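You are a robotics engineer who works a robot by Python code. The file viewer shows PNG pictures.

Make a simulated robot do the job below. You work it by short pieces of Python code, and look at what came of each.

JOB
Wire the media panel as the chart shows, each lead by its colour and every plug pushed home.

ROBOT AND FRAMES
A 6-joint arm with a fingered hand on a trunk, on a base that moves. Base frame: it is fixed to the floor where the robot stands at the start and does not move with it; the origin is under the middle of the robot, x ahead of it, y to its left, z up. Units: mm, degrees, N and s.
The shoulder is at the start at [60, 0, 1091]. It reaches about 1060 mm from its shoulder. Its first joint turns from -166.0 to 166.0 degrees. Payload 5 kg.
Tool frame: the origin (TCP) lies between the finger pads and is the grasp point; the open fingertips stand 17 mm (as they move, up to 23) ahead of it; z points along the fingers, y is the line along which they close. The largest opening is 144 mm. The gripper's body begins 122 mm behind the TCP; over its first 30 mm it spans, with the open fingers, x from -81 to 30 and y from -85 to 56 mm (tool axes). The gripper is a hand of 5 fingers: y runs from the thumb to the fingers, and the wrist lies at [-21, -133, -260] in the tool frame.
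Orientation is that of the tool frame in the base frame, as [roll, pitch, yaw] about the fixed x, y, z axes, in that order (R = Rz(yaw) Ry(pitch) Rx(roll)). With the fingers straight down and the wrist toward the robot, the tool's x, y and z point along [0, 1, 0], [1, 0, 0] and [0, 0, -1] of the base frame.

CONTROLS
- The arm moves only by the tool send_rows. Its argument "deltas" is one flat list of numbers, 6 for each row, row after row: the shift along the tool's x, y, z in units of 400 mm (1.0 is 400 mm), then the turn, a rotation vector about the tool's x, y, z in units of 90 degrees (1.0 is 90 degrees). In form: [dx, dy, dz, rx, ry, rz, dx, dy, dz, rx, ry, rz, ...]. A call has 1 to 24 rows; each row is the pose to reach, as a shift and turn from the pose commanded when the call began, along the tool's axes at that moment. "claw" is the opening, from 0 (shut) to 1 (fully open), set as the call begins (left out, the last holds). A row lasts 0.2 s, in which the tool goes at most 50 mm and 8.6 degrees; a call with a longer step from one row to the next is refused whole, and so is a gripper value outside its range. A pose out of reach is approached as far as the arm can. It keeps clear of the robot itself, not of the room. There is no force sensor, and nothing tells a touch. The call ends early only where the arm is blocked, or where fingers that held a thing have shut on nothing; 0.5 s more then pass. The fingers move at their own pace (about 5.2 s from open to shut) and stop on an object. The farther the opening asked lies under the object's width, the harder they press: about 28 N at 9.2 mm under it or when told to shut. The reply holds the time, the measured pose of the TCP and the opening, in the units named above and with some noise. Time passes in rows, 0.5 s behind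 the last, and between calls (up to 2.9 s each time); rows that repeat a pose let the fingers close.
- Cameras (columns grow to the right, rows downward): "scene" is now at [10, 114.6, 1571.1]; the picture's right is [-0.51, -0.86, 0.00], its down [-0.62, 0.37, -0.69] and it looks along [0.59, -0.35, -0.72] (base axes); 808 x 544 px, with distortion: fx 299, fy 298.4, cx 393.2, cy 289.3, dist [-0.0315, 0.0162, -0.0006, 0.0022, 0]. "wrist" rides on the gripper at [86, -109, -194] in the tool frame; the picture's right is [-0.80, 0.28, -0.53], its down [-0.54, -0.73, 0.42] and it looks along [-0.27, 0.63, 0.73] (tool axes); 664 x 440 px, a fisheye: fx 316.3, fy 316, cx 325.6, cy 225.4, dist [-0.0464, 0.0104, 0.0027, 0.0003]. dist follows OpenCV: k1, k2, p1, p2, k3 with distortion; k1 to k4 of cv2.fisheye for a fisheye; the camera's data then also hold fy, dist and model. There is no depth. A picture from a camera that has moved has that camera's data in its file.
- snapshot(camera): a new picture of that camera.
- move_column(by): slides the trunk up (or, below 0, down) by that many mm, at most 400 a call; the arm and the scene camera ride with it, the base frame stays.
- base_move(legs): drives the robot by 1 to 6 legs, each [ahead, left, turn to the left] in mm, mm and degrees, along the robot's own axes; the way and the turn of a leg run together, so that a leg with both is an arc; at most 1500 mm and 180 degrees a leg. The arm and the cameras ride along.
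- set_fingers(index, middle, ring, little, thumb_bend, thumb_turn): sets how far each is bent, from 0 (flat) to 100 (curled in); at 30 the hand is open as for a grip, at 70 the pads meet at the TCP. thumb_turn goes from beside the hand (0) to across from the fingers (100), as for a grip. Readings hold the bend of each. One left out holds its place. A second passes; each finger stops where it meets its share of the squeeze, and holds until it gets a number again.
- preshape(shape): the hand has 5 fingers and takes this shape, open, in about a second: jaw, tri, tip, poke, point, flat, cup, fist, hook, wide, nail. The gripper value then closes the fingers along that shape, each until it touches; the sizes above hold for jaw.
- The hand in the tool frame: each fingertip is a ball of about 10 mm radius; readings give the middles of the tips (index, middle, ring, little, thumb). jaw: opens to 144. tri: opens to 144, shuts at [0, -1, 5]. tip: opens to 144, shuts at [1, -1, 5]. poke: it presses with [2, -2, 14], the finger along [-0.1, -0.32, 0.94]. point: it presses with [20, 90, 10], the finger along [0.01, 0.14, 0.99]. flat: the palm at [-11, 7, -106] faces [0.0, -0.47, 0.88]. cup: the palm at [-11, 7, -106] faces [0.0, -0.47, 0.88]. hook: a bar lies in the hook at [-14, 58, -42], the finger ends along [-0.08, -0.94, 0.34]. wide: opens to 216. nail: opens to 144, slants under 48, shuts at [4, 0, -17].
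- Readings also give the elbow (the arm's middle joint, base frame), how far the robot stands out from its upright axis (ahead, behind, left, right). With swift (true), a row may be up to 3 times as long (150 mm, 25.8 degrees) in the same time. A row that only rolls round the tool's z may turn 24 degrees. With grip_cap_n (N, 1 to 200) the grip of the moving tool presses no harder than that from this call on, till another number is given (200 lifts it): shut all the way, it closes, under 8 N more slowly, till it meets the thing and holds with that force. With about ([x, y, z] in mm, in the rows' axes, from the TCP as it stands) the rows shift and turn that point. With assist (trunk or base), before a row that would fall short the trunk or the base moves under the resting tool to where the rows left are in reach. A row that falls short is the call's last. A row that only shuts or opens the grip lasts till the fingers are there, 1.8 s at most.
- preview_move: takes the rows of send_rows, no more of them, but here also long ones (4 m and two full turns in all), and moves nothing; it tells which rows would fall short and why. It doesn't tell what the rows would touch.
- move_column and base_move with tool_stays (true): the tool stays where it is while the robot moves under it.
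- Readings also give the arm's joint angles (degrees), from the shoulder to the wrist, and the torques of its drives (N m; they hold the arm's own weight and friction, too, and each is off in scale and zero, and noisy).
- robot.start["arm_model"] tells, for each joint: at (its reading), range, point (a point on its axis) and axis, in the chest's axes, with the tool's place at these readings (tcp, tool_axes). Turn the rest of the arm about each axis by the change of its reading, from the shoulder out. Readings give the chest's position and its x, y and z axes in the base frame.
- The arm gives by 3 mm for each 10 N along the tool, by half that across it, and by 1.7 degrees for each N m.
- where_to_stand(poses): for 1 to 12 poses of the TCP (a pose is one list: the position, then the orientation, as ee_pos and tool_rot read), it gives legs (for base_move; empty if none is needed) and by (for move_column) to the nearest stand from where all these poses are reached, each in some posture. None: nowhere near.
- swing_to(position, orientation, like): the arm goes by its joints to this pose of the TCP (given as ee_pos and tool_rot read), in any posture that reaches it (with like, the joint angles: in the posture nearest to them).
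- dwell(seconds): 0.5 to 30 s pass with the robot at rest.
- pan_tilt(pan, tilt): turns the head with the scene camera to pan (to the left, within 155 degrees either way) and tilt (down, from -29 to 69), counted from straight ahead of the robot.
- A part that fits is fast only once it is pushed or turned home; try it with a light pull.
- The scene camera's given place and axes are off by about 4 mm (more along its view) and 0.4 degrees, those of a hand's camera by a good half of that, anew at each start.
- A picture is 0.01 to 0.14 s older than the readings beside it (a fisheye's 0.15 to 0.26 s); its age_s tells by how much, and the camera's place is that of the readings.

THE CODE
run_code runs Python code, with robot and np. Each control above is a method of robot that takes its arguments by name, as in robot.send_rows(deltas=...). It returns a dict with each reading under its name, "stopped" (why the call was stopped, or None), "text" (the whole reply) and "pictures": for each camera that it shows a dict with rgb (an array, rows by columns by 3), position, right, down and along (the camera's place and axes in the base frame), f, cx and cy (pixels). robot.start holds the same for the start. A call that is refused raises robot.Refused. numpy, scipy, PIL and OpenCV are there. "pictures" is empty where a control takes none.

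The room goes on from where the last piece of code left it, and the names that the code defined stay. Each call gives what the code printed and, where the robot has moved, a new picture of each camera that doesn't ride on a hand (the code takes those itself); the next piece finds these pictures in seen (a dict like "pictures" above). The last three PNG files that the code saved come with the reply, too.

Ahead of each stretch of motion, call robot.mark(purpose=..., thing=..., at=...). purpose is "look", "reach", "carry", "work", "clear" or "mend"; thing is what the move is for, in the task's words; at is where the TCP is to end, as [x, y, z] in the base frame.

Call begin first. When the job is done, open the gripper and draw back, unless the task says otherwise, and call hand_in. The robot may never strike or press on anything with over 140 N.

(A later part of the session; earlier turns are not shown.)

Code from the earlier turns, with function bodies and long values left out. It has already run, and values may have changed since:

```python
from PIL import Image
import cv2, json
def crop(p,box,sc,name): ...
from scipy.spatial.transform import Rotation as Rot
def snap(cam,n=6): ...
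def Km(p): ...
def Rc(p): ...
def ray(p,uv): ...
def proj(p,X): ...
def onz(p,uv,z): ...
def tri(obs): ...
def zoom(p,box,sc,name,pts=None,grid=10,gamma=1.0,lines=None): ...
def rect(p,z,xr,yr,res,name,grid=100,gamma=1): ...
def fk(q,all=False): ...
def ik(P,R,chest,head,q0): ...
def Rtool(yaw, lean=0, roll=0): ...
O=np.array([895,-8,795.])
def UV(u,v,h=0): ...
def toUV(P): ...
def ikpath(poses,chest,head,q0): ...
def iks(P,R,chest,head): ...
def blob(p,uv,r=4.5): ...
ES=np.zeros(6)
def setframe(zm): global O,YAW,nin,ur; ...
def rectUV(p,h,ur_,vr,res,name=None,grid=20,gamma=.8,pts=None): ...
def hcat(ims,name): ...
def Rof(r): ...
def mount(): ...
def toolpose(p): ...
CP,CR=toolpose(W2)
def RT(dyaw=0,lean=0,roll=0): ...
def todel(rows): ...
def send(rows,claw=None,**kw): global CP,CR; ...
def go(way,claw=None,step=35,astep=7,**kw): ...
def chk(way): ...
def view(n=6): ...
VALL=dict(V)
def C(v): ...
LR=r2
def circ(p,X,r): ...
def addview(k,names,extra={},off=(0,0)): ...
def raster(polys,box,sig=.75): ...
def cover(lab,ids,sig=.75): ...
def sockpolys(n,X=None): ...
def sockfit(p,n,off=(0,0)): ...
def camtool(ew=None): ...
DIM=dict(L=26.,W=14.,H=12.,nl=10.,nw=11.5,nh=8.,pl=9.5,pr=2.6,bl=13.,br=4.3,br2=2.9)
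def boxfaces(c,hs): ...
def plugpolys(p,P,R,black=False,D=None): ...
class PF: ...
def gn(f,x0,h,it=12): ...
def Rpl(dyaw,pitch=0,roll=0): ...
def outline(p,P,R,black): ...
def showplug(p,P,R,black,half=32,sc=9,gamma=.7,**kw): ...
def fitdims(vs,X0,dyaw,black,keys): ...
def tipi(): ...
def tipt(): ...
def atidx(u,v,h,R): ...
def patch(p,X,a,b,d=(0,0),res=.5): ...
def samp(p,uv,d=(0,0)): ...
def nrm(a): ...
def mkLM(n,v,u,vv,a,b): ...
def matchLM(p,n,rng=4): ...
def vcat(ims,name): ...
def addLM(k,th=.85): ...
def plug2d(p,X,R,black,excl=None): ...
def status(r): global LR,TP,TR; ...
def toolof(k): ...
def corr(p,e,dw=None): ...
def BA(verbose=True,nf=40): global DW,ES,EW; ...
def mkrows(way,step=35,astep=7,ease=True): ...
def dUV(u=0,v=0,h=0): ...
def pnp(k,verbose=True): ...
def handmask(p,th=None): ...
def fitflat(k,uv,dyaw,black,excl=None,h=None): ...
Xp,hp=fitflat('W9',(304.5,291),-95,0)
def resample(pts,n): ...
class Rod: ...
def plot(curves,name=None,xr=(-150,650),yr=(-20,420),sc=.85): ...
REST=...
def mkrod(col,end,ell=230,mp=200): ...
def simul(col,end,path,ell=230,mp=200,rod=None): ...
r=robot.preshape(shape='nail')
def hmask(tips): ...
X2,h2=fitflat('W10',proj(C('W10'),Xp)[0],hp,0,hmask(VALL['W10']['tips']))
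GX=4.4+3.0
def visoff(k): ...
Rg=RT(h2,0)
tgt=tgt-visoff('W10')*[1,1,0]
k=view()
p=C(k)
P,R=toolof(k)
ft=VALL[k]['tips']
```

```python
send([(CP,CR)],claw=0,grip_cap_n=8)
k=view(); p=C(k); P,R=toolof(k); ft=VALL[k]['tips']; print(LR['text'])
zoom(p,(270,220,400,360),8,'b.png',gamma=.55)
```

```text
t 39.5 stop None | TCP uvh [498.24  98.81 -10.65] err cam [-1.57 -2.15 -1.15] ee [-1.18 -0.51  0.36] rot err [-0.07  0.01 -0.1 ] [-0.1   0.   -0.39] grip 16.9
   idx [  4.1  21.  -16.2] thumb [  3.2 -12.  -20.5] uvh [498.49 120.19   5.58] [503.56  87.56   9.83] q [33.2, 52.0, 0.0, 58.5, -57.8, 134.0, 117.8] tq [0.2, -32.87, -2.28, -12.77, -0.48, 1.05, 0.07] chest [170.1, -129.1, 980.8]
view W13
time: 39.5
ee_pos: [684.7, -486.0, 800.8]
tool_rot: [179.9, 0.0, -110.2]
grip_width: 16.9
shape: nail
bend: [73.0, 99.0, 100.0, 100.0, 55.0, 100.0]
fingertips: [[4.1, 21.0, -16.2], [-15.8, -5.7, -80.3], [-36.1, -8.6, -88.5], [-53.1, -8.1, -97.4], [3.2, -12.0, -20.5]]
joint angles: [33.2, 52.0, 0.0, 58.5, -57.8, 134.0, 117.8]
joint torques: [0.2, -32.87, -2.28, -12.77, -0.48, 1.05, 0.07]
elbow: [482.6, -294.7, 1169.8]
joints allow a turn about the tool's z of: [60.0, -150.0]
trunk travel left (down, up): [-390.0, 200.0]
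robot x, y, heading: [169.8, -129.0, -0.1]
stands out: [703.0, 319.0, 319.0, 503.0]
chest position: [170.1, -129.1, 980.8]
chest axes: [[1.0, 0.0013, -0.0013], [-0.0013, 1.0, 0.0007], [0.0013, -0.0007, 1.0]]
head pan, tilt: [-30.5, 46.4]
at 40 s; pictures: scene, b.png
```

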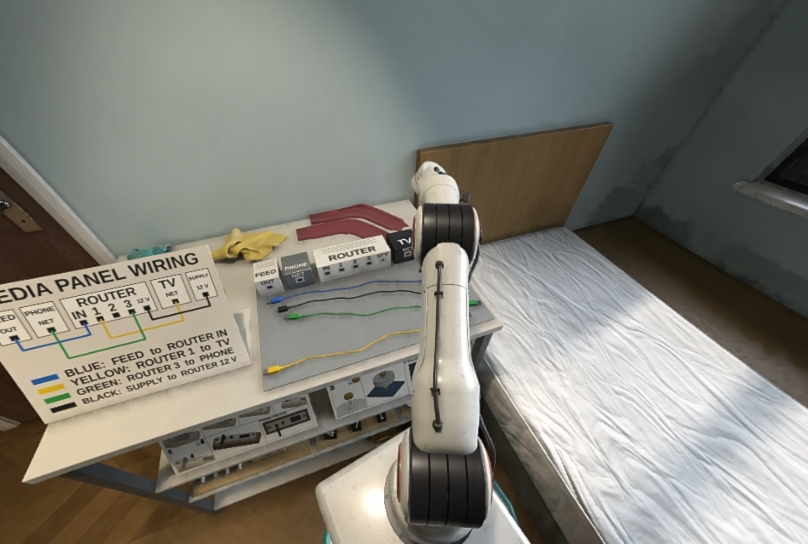

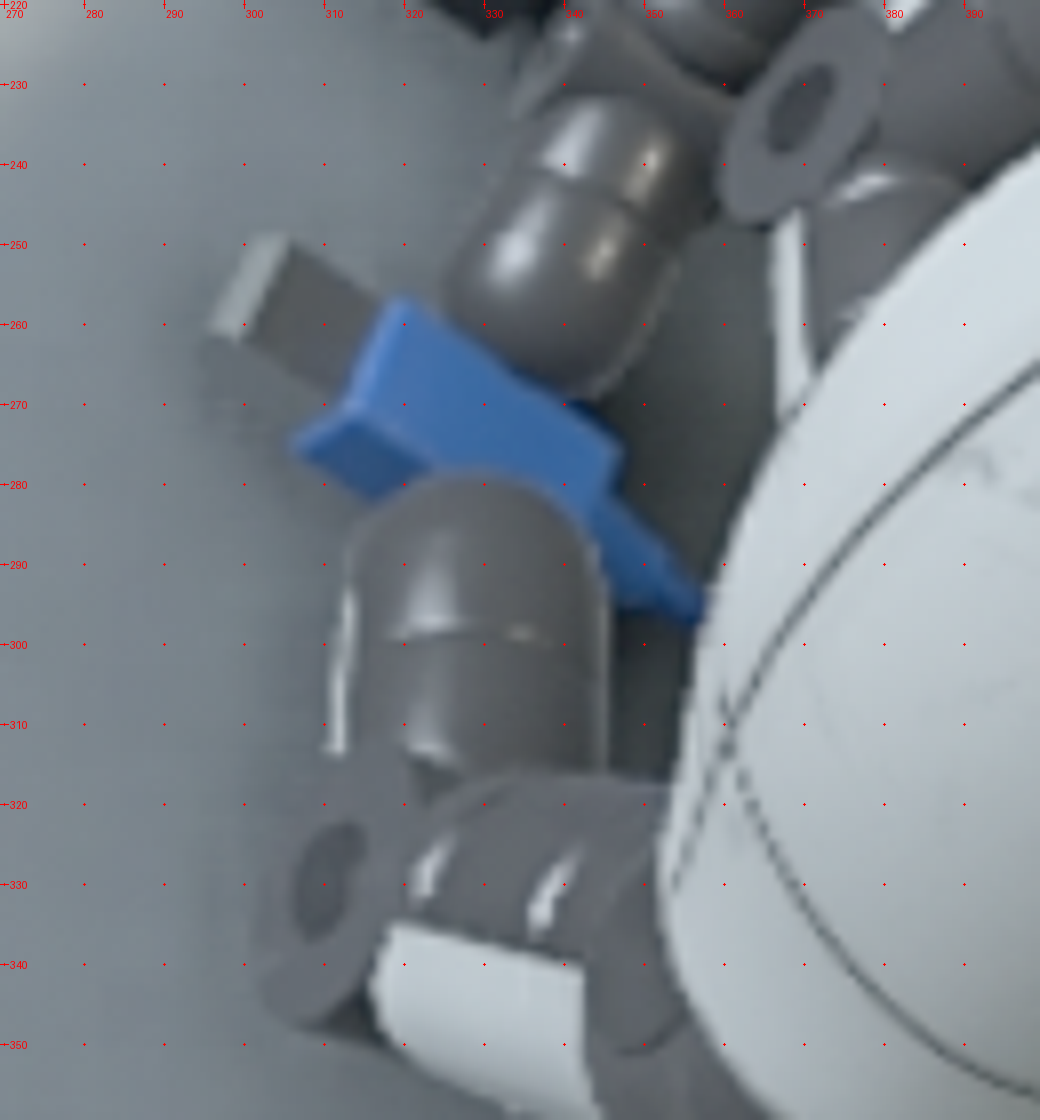

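```python
robot.mark(purpose='carry',thing='right plug of the blue lead (lay it in front, clear of the black lead)',at=UV(425,243,-6).tolist())
go([(CP+dUV(0,0,16),CR,8),(CP+dUV(-4,4,50),CR,18)],claw=0,grip_cap_n=20)
k=view()
DIM.update(cl=3.,cw=1.2,chh=1.6)
def plugpolys(p,P,R,black=False,D=None):
    D=D or DIM; cam=R.T@(p['position']-P); Q=[]
    t=np.linspace(0,6.283,16,endpoint=False)
    def cone(i,*xr): return (i,np.concatenate([np.c_[t*0+x,r*np.cos(t),r*np.sin(t)] for x,r in xr]))
    body=[(1+i,q) for i,(n,q) in enumerate(boxfaces([0,0,0],[D['L']/2,D['W']/2,D['H']/2])) if n@(cam-q[0])>0]
    if black: nose=[cone(7,(D['L']/2,D['pr']),(D['L']/2+D['pl'],D['pr']))]
    else:
        l=D['nl']-D['cl']; nose=[(7+i,q) for i,(n,q) in enumerate(boxfaces([D['L']/2+l/2,0,0],[l/2,D['nw']/2,D['nh']/2])) if n@(cam-q[0])>0 and i>1]
        sg=np.array([(-1,-1),(1,-1),(1,1),(-1,1)]); A=np.c_[np.full(4,D['L']/2+l),sg*[D['nw']/2,D['nh']/2]]; B=np.c_[np.full(4,D['L']/2+D['nl']),sg*[D['nw']/2-D['cw'],D['nh']/2-D['chh']]]
        if cam[0]>B[0,0]: nose.append((7,B))
        for j in range(4):
            q=np.array([A[j],A[(j+1)%4],B[(j+1)%4],B[j]])
            if np.cross(q[1]-q[0],q[3]-q[0])@(cam-q[0])>0: nose.append((14+j,q))
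    boot=[cone(13,(-D['L']/2,D['br']),(-D['L']/2-D['bl'],D['br2'])),cone(13,(-D['L']/2-D['bl'],2.),(-D['L']/2-D['bl']-9,2.))]
    al=(nose if cam[0]<D['L']/2 else [])+(boot if cam[0]>-D['L']/2 else [])+body+(nose if cam[0]>=D['L']/2 else [])+(boot if cam[0]<=-D['L']/2 else [])
    uv=proj(p,P+np.concatenate([q for i,q in al])@R.T); out=[];j=0
    for i,q in al:
        a=uv[j:j+len(q)];j+=len(q)
        out.append((i,a if len(q)==4 else cv2.convexHull(a.astype(np.float32)).reshape(-1,2).astype(float)))
    return out
def _res(s,P,R,D=None):
    po=plugpolys(s.p,P,R,s.black,D); ids=[0]+sorted({i for i,q in po})
    cv=cover(raster(po,s.box),ids)[s.m]; A=np.c_[cv[:,1:],cv[:,:1]*s.B]; g=s.g[s.m]; g=g-g.mean(0)
    co=np.linalg.solve(A.T@A+np.eye(A.shape[1])*.02,A.T@g); e=A@co-g; l=e.mean(1,keepdims=True)
    return (l+(e-l)*1.5).ravel()/6
PF.res=_res
def ctv(k): q=camtool(); q['rgb']=VALL[k]['rgb']; q.pop('gray',None); return q
RA=np.diag([1.,-1,-1]); RB=np.diag([-1.,1,-1])
def Rin(x,B=False): return (RB if B else RA)@Rot.from_euler('ZYX',[x[0],-x[1],x[2]],degrees=True).as_matrix()
keys=['L','W','H','nl','nw','nh','cl','cw','chh','br','br2']
x=np.r_[7.4,1,-11.5,0,[DIM[k] for k in keys]]
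for mar in (4,3,3):
    pf=PF(ctv('W12'),x[:3],Rin([x[3],0,0]),0,hmask(VALL['W12']['tips']),mar)
    x,e=gn(lambda x:np.r_[pf.res(x[:3],Rin([x[3],0,0]),{**DIM,**dict(zip(keys,x[4:]))}),np.full(9,(x[2]+11)/.3)],x,[.3,.3,.3,1]+[.5]*len(keys),20)
print(x[:4],dict(zip(keys,x[4:].round(2).tolist())),e)
D0=dict(DIM); DIM.update(zip(keys,x[4:])); a=showplug(ctv('W12'),x[:3],Rin([x[3],0,0]),0,half=42,sc=8,gamma=.55); DIM=D0
b=zoom(VALL['W14'],(283,235,367,319),8,None,gamma=.55); hcat([a,b],'a.png')
```

```text
t 41.1 stop None | TCP uvh [493.72 102.15  40.21] err cam [-2.09 -2.81 -0.29] ee [-2.49 -1.23  0.96] rot err [-0.03 -0.01 -0.18] [-0.1   0.   -0.39] grip 13.6
   idx [  3.5  20.  -16.4] thumb [  2.   -9.4 -18.4] uvh [493.59 122.45  56.62] [497.38  93.25  58.6 ] q [33.0, 48.5, 0.0, 57.5, -64.0, 142.6, 111.1] tq [0.93, -31.08, -1.99, -13.3, -0.67, 0.96, 0.03] chest [170.1, -129.1, 980.7]
view W14
[  6.42   1.74 -10.9    1.81] {'L': 25.28, 'W': 13.17, 'H': 9.49, 'nl': 11.75, 'nw': 11.92, 'nh': 6.17, 'cl': -0.56, 'cw': 1.16, 'chh': -1.38, 'br': 4.64, 'br2': 2.28} 1.1878376412404341
at 41 s; pictures: scene, a.png
```

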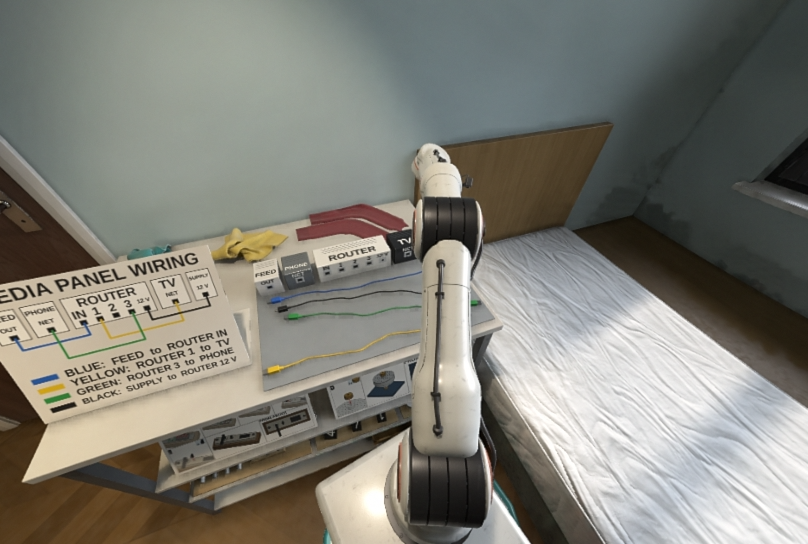

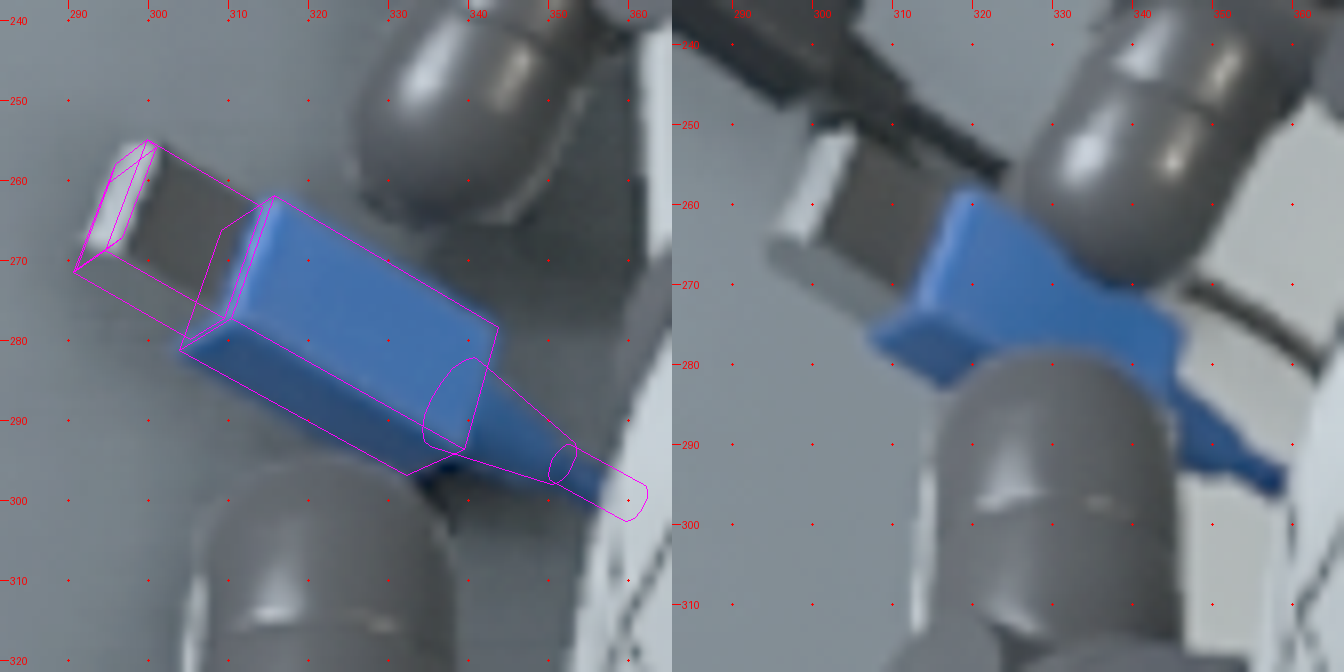

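```python
DIM.update(L=25.3,W=13.2,H=10.2,nl=11.6,nw=11.6,nh=7.5,cl=2.8,cw=.3,chh=1.8,br=4.5,br2=2.3)
keys=['L','W','H','nl','nw','nh','cl','chh']
ks=['W11','W12','W13','W14']
x=np.r_[6.6,1.6,-10.5,0,0,0, 6.4,1.7,-11,0,0,0, 6,6,-11,0,0,0, 6,6,-11,0,0,0,[DIM[k] for k in keys]]
def fj(x):
    D={**DIM,**dict(zip(keys,x[24:]))}; r=[pf[i].res(x[6*i:6*i+3],Rin(x[6*i+3:6*i+6]),D) for i in range(4)]
    pr=[(x[2]+10.5)/.5,(x[8]+11)/.5,x[4]/1,x[5]/.5,x[10]/1,x[11]/.5,(x[14]+11)/.7,(x[20]+11)/1.]
    return np.r_[np.concatenate(r),np.repeat(pr,16)]
for mar in (4,3):
    pf=[PF(ctv(k),x[6*i:6*i+3],Rin(x[6*i+3:6*i+6]),0,hmask(VALL[k]['tips']),mar) for i,k in enumerate(ks)]
    x,e=gn(fj,x,[.3,.3,.3,1,1,2]*4+[.4]*len(keys),12)
print(x[:24].reshape(4,6),dict(zip(keys,x[24:].round(2).tolist())),e)
D0=dict(DIM); DIM.update(zip(keys,x[24:]))
hcat([showplug(ctv(ks[i]),x[6*i:6*i+3],Rin(x[6*i+3:6*i+6]),0,half=42,sc=8,gamma=.55) for i in (1,3)],'a.png')
def stretch(p,box,sc):
    a=p['rgb'].astype(float); c=a[box[1]:box[3],box[0]:box[2]]; lo_,hi_=np.percentile(c,1),np.percentile(c,97)
    return zoom(np.clip((a-lo_)/(hi_-lo_)*255,0,255).astype(np.uint8),box,sc,None)
hcat([stretch(VALL[k],(285,243,325,288),11) for k in ('W12','W13','W14')],'b.png')
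```

```text
[[  7.22   1.54 -10.2    1.57  -0.35  -0.23]
 [  6.65   1.5  -11.     1.17  -1.14  -0.36]
 [  6.21   5.55 -11.96  -3.3   -1.65  -0.84]
 [  5.5    4.95 -11.81  -0.88  -1.52  -0.03]] {'L': 24.92, 'W': 13.0, 'H': 10.48, 'nl': 13.39, 'nw': 11.59, 'nh': 7.2, 'cl': 2.17, 'chh': 1.78} 1.0664212229639831
at 41 s; pictures: a.png, b.png
```

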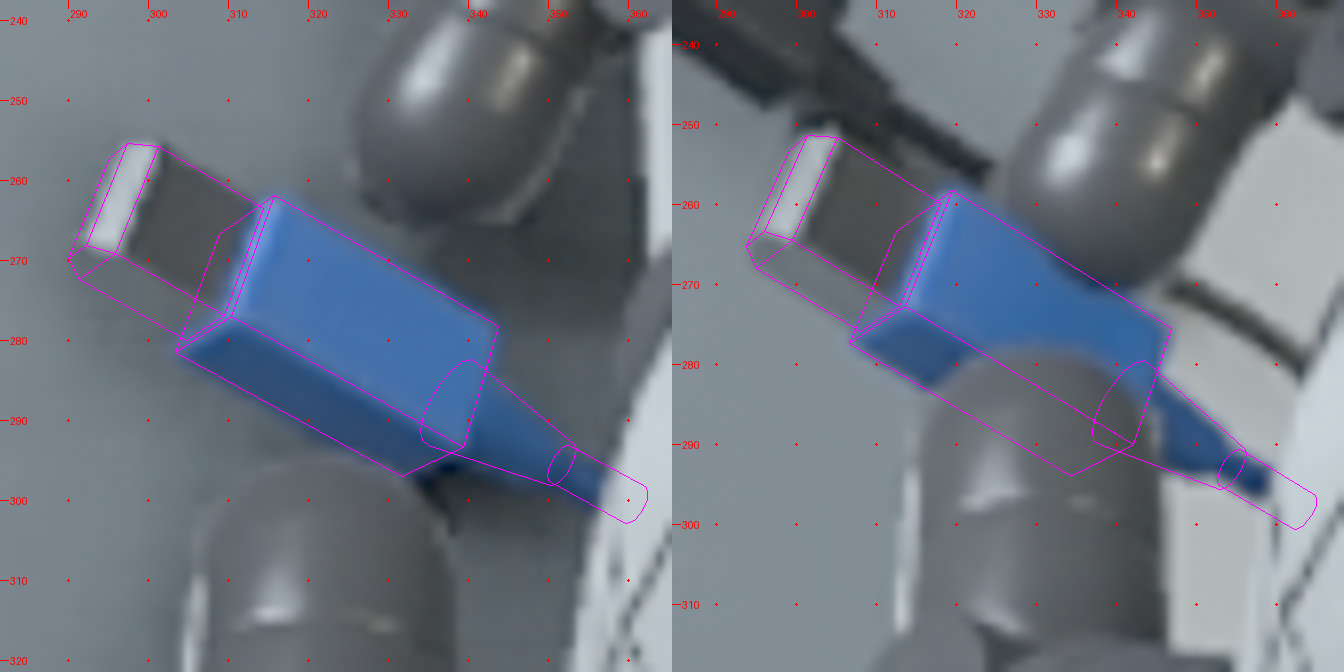

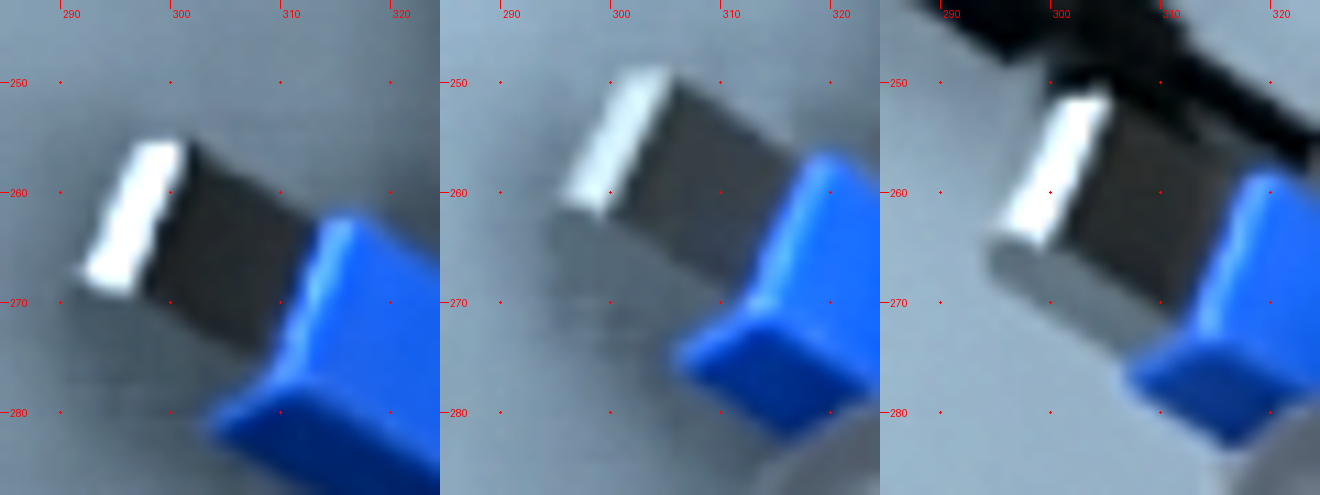

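```python
def flip(r_,col,end,ell=230,mp=200):
    rest=REST[col][::-1] if end=='R' else REST[col]
    n=Rod(rest,ell,mp); n.X=r_.X[::-1].copy(); n.l=r_.l[::-1].copy(); n.th=r_.th[::-1]+np.pi; n.k0=-r_.k0[::-1]; return n
hd=lambda t:(np.degrees(t)-90+180)%360-180
ims=[]
for ell,mp in ((230,200),(180,200),(230,100)):
  for park in ((450,243,-10),(420,240,-10)):
    r_=mkrod('blue','R',ell,mp); r_.move(475,200,park[2],lift=10); X=r_.move(*park[:2],0,lift=6); cs=[(np.array(REST['green']),'green'),(np.array(REST['yellow']),'orange'),(X,'gray')]
    print('L after park',X[-1],hd(r_.th[-1]).round())
    l_=flip(r_,'blue','L',ell,mp); X=l_.move(l_.X[1,0],85,a=1); cs.append((X,'pink')); print('  after sweep',X[0],hd(l_.th[0]+np.pi).round(),X[-1])
    cs+=simul('blue','L',[(0,50,1),(0,14,1)],rod=l_)[-1:]; ims.append(plot(cs))
o=Image.new('RGB',(ims[0].width*2,ims[0].height*3))
for i,im in enumerate(ims): o.paste(im,((i%2)*im.width,(i//2)*im.height))
o.save('a.png')
```

```text
L after park [ 3.46 20.97] 74.0
  after sweep [ 2.68 81.96] 83.0 [468.37 249.67]
blue L (0, 14, 1) free plug [389.26 246.24] heading -97
L after park [-19.97   1.89] 67.0
  after sweep [-21.71  81.76] 83.0 [444.5  249.54]
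blue L (0, 14, 1) free plug [388.64 248.23] heading -97
L after park [ 8.76 28.78] 85.0
  after sweep [ 8.89 88.45] 98.0 [456.31 248.79]
blue L (0, 14, 1) free plug [405.72 232.77] heading -99
L after park [-10.71  18.87] 85.0
  after sweep [-10.21  90.48] 103.0 [426.25 246.5 ]
blue L (0, 14, 1) free plug [405.34 234.38] heading -99
L after park [8.36 8.71] 70.0
  after sweep [ 7.04 81.94] 83.0 [474.32 248.34]
blue L (0, 14, 1) free plug [383.64 255.2 ] heading -98
L after park [-12.33 -12.88] 63.0
  after sweep [-14.77  81.81] 83.0 [452.37 249.18]
blue L (0, 14, 1) free plug [383.32 256.19] heading -98
at 41 s; pictures: a.png
```

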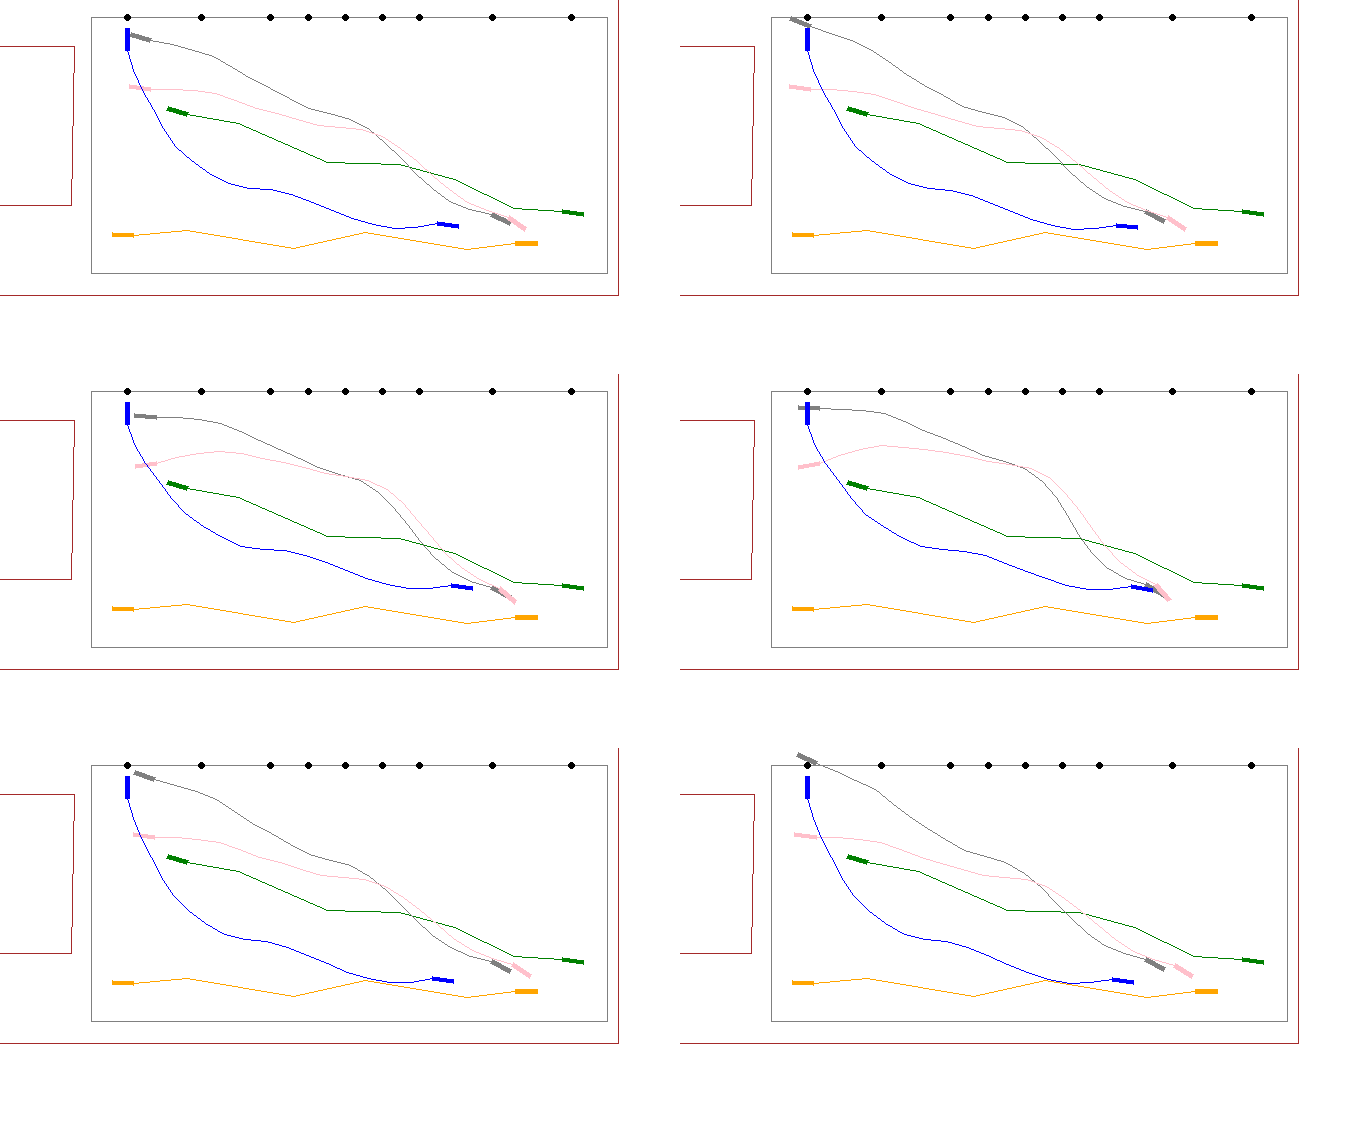

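```python
for path in ([(490,200,0),(470,245,0)],[(495,200,0),(480,246,0)],[(490,200,5),(465,245,5)],[(490,200,10),(460,245,10)],[(490,270,0),(455,245,10)]):
    out=[]
    for ell,mp in ((230,200),(180,200),(230,100),(280,200)):
        r_=mkrod('blue','R',ell,mp)
        for u,v,dth in path: X=r_.move(u,v,dth,lift=12)
        out.append((X[-1].round().tolist(),int(hd(r_.th[-1]))))
    print(path,out)
rectUV(corr(seen['scene'],ES),3,(-100,600),(-60,330),.5,'b.png',grid=50)
zoom(VALL['W14'],(0,0,664,440),2,'a.png',grid=50,gamma=.7)
```

```text
[(490, 200, 0), (470, 245, 0)] [([20.0, 26.0], 63), ([19.0, 27.0], 69), ([25.0, 16.0], 62), ([21.0, 25.0], 59)]
[(495, 200, 0), (480, 246, 0)] [([30.0, 26.0], 62), ([29.0, 28.0], 67), ([35.0, 17.0], 61), ([31.0, 26.0], 59)]
[(490, 200, 5), (465, 245, 5)] [([20.0, 26.0], 58), ([19.0, 27.0], 67), ([25.0, 17.0], 57), ([22.0, 26.0], 54)]
[(490, 200, 10), (460, 245, 10)] [([22.0, 27.0], 54), ([20.0, 27.0], 61), ([27.0, 19.0], 52), ([26.0, 29.0], 50)]
[(490, 270, 0), (455, 245, 10)] [([24.0, 15.0], 46), ([26.0, 12.0], 47), ([27.0, 5.0], 47), ([19.0, 22.0], 48)]
at 41 s; pictures: b.png, a.png
```

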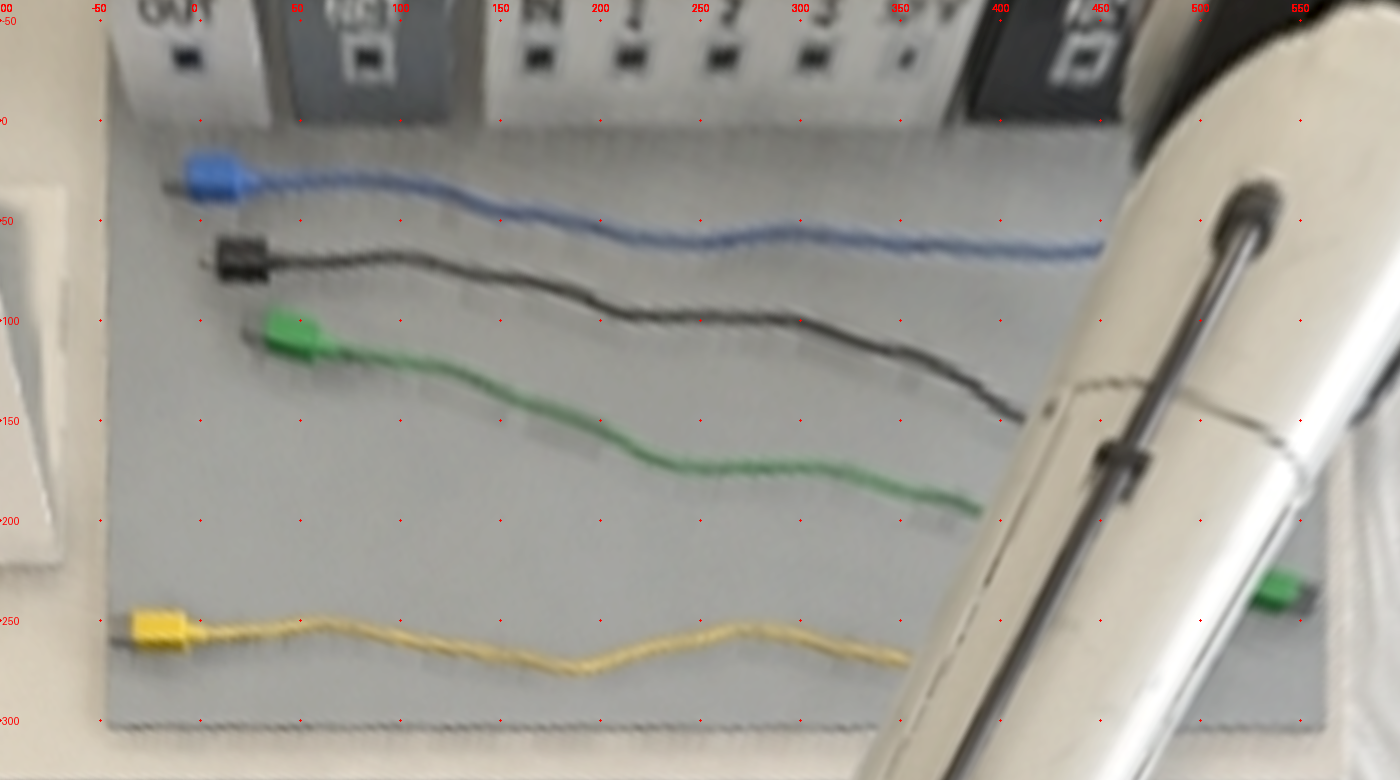

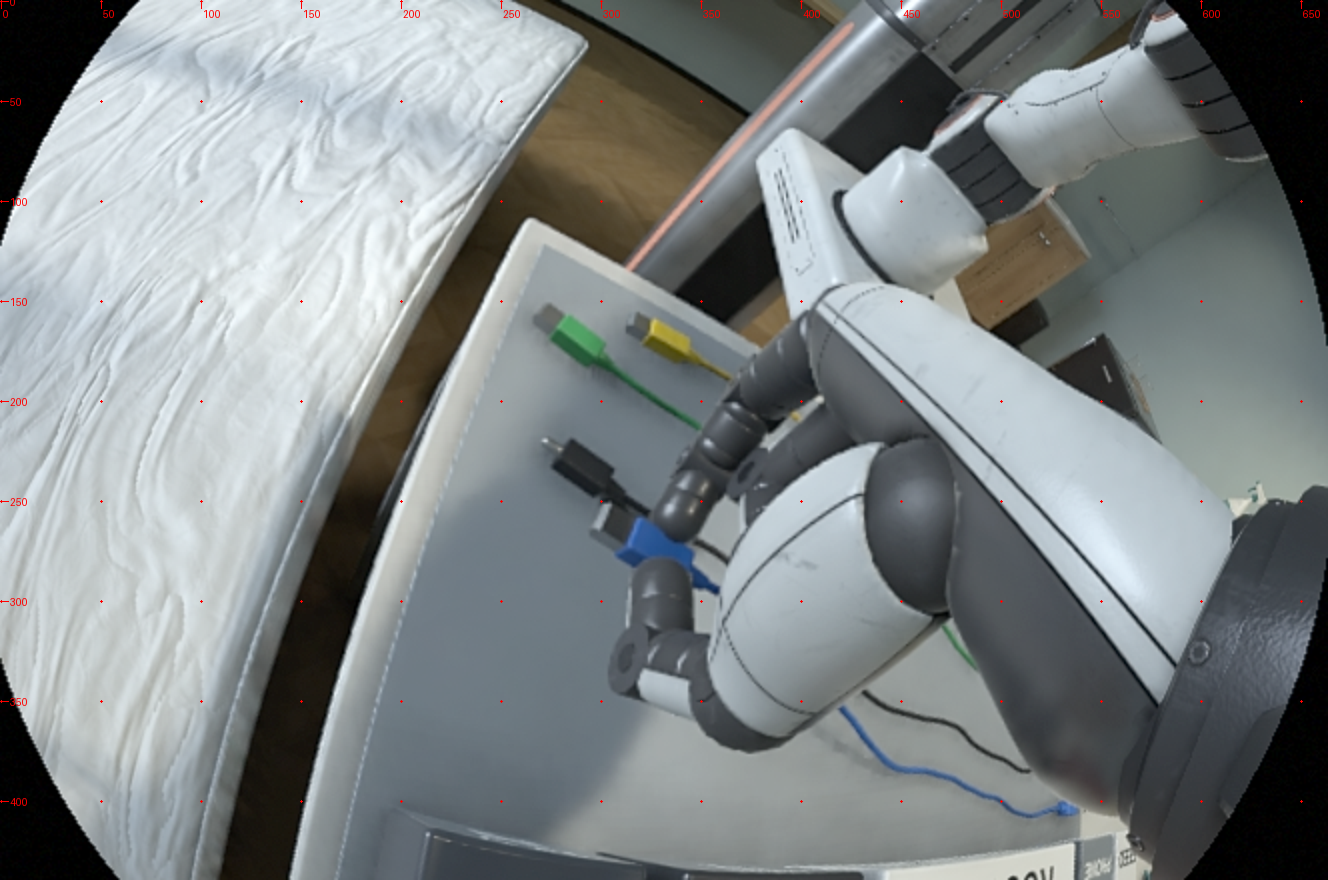

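```python
HP=np.array([5.5,5,-11.8])
def atplug(u,v,h,R,hp=None): return UV(u,v,h)-R@(HP if hp is None else hp)
way=[(atplug(492,150,90,RT(-100)),RT(-100),30),(atplug(476,220,80,RT(-100)),RT(-100),30),(atplug(465,243,30,RT(-102)),RT(-102),22),(atplug(465,243,11,RT(-102)),RT(-102),10)]
chk(way); go(way)
k=view(); S=snap('scene',4)
rectUV(corr(S,ES),3,(-100,600),(-60,330),.5,'b.png',grid=50)
zoom(VALL[k],(0,0,664,440),2,'a.png',grid=50,gamma=.7)
```

```text
rows 11 end q [ 35.  29.   0.  96. -44. 111. 133.] max joint step 8.9 max err 0.0 min q6 111.0
t 43.6 stop None | TCP uvh [459.18 236.97  -0.92] err cam [-1.48  0.   -0.12] ee [-0.57  1.18  0.36] rot err [-0.03  0.2   0.12] [ 0.   0.3 -0.1] grip 13.5
   idx [  3.5  20.  -16.4] thumb [  2.   -9.4 -18.4] uvh [458.35 257.24  15.51] [463.05 228.18  17.49] q [35.3, 28.5, 0.0, 96.6, -44.2, 111.1, 133.2] tq [-0.26, -24.49, -1.85, -11.23, -0.41, 1.46, 0.11] chest [169.6, -128.9, 980.8]
view W15
at 44 s; pictures: scene, b.png, a.png
```

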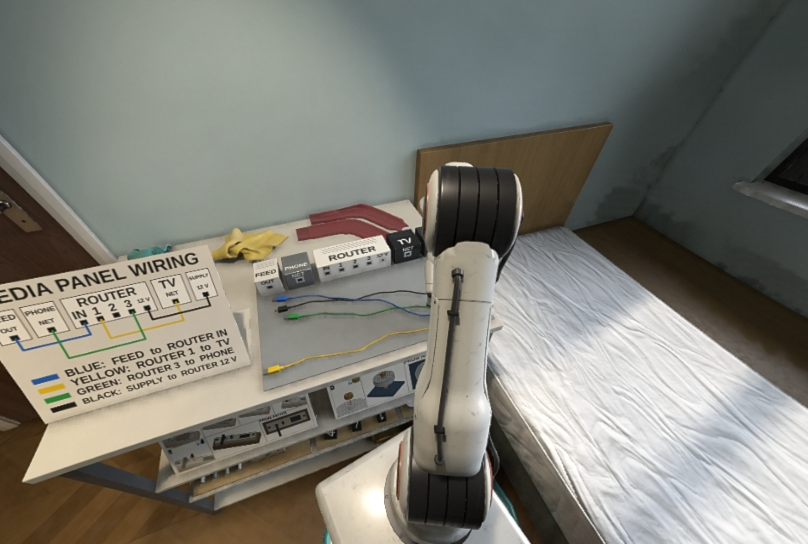

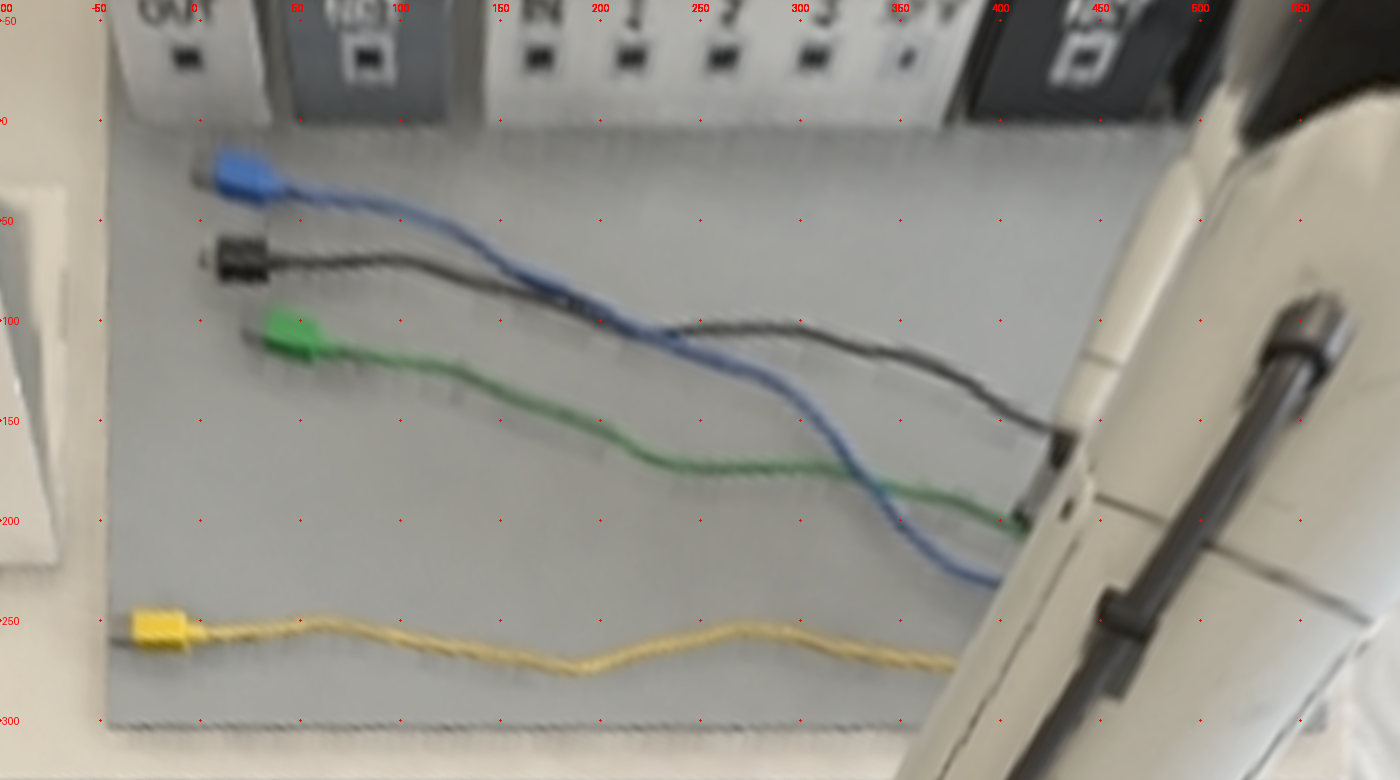

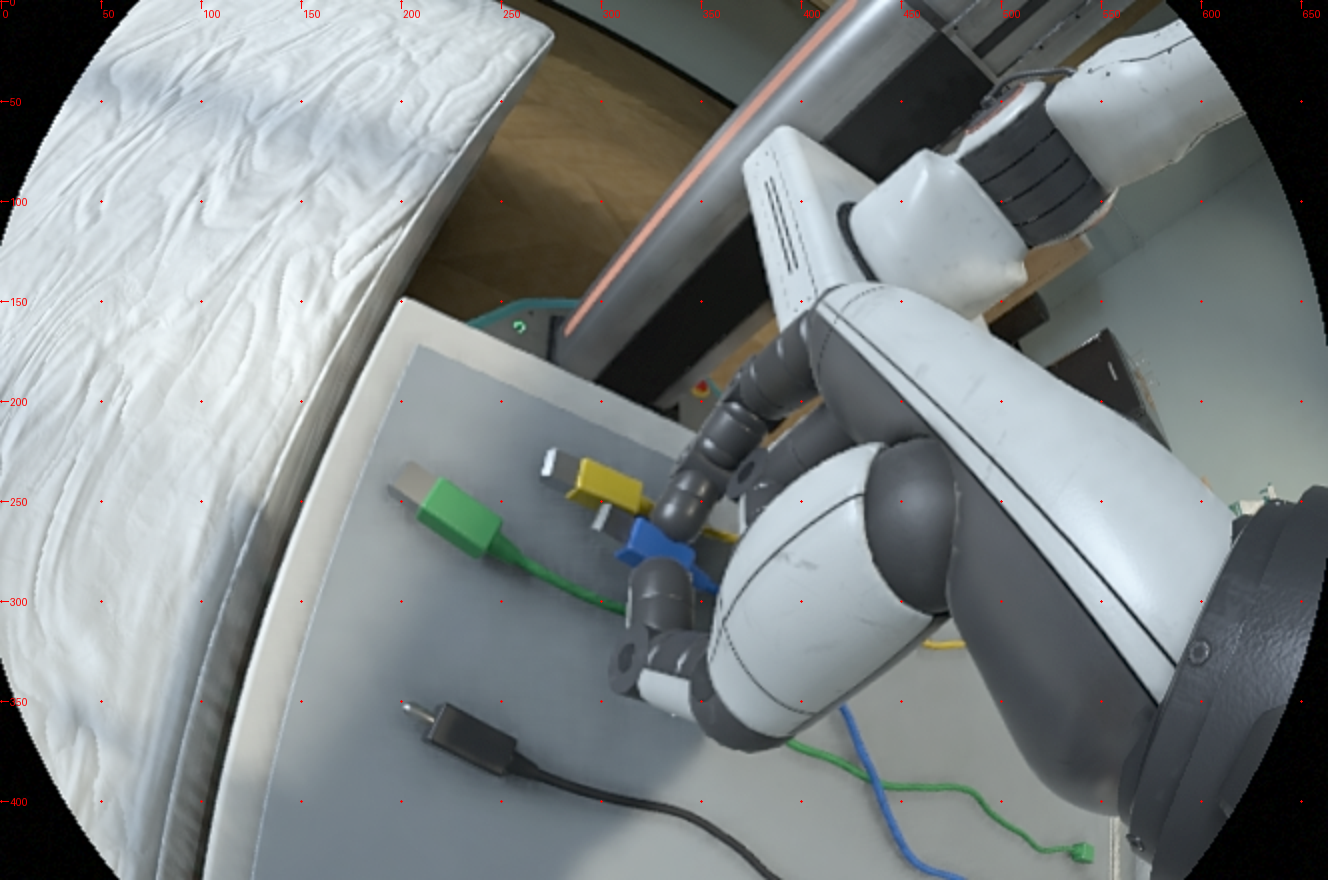

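```python
BIAS=dUV(-1.4,-.2,.2)
def view(n=5):
    k='W%d'%len([v for v in VALL if v[0]=='W']); p=snap('wrist',n); p['tips']=np.array(LR['fingertips'])
    P,R=toolpose(p); Pn=.5*(CP+BIAS)+.25*P+.25*np.array(LR['ee_pos']); p['position']=p['position']+Pn-P; p['CP']=CP.copy(); p['CR']=CR.copy()
    VALL[k]=p; print('view',k); return k
Xk,hk=fitflat('W15',(235,370),-95,1); Xk2,hk2=fitflat('W10',(303,229),-95,1,hmask(VALL['W10']['tips']))
XgR,hgR=fitflat('W15',(230,259),-100,0)
p=C('W15'); x=np.r_[Xk[:2],hk,DIM['pl'],DIM['pr'],DIM['L']]
for mar in (4,3):
    pf=PF(p,np.r_[x[:2],Xk[2]],Rpl(x[2]),1,None,mar); x,e=gn(lambda x:pf.res(np.r_[x[:2],Xk[2]],Rpl(x[2]),{**DIM,'pl':x[3],'pr':x[4],'L':x[5]}),x,[.3,.3,1,.4,.2,.4])
print(x,e); DIM.update(pl=x[3],pr=x[4])
a=showplug(p,np.r_[x[:2],Xk[2]],Rpl(x[2]),1,half=42,sc=8); b=stretch(VALL['W15'],(193,340,233,380),16); hcat([a,b],'b.png')
robot.mark(purpose='clear',thing='right plug of the blue lead',at=(CP+dUV(0,0,25)).tolist())
send([(CP,CR)],claw=.17)
robot.mark(purpose='reach',thing='right plug of the black lead',at=(Xk+dUV(0,0,-12)).tolist())
Rg=RT(hk); HP=np.array([7.2,1,-11.])
go([(CP+dUV(0,0,18),CR,10),(Xk-Rg@HP+dUV(0,0,24),Rg,25)])
k=view(); X2,h2=fitflat(k,proj(C(k),Xk)[0],hk,1,hmask(VALL[k]['tips']))
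zoom(VALL[k],(0,0,664,440),2,'a.png',grid=50,gamma=.7,lines=outline(C(k),X2,Rpl(h2),1))
```

```text
plug at [514.25 162.56   4.35] heading -103.8 rms 1.65
plug at [514.98 161.72   4.35] heading -104.1 rms 1.29
plug at [534.83 232.22   4.35] heading -104.7 rms 1.37
[ 620.68 -490.72 -103.75   11.63   -0.     23.9 ] 1.3369824909815842
t 45.1 stop None | TCP uvh [459.13 236.87  -0.56] err cam [-1.53 -0.1   0.24] ee [-0.57  1.18  0.66] rot err [-0.01  0.2   0.1 ] [ 0.   0.3 -0.2] grip 24.3
   idx [  2.5  23.2 -15.6] thumb [  2.5 -23.8 -18.2] uvh [456.66 260.06  15.05] [466.5  214.11  17.64] q [35.3, 28.5, 0.0, 96.6, -44.2, 111.1, 133.1] tq [0.23, -23.89, -2.04, -11.46, -0.43, 1.41, 0.08] chest [169.6, -128.9, 980.8]
t 47.2 stop None | TCP uvh [505.82 159.05  17.05] err cam [-1.67 -0.83 -0.31] ee [-2.64  0.51  0.91] rot err [-0.07  0.01 -0.04] [ 0.    0.   -0.17] grip 24.7
   idx [  2.5  23.2 -15.6] thumb [  2.5 -23.8 -18.2] uvh [502.75 182.16  32.68] [513.9  136.5   35.22] q [36.4, 41.1, 0.0, 73.2, -53.2, 127.4, 122.9] tq [0.52, -29.17, -2.2, -12.46, -0.44, 1.16, 0.21] chest [169.9, -129.1, 980.8]
view W16
plug at [516.78 161.76   4.35] heading -104.8 rms 1.35
at 47 s; pictures: scene, b.png, a.png
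```

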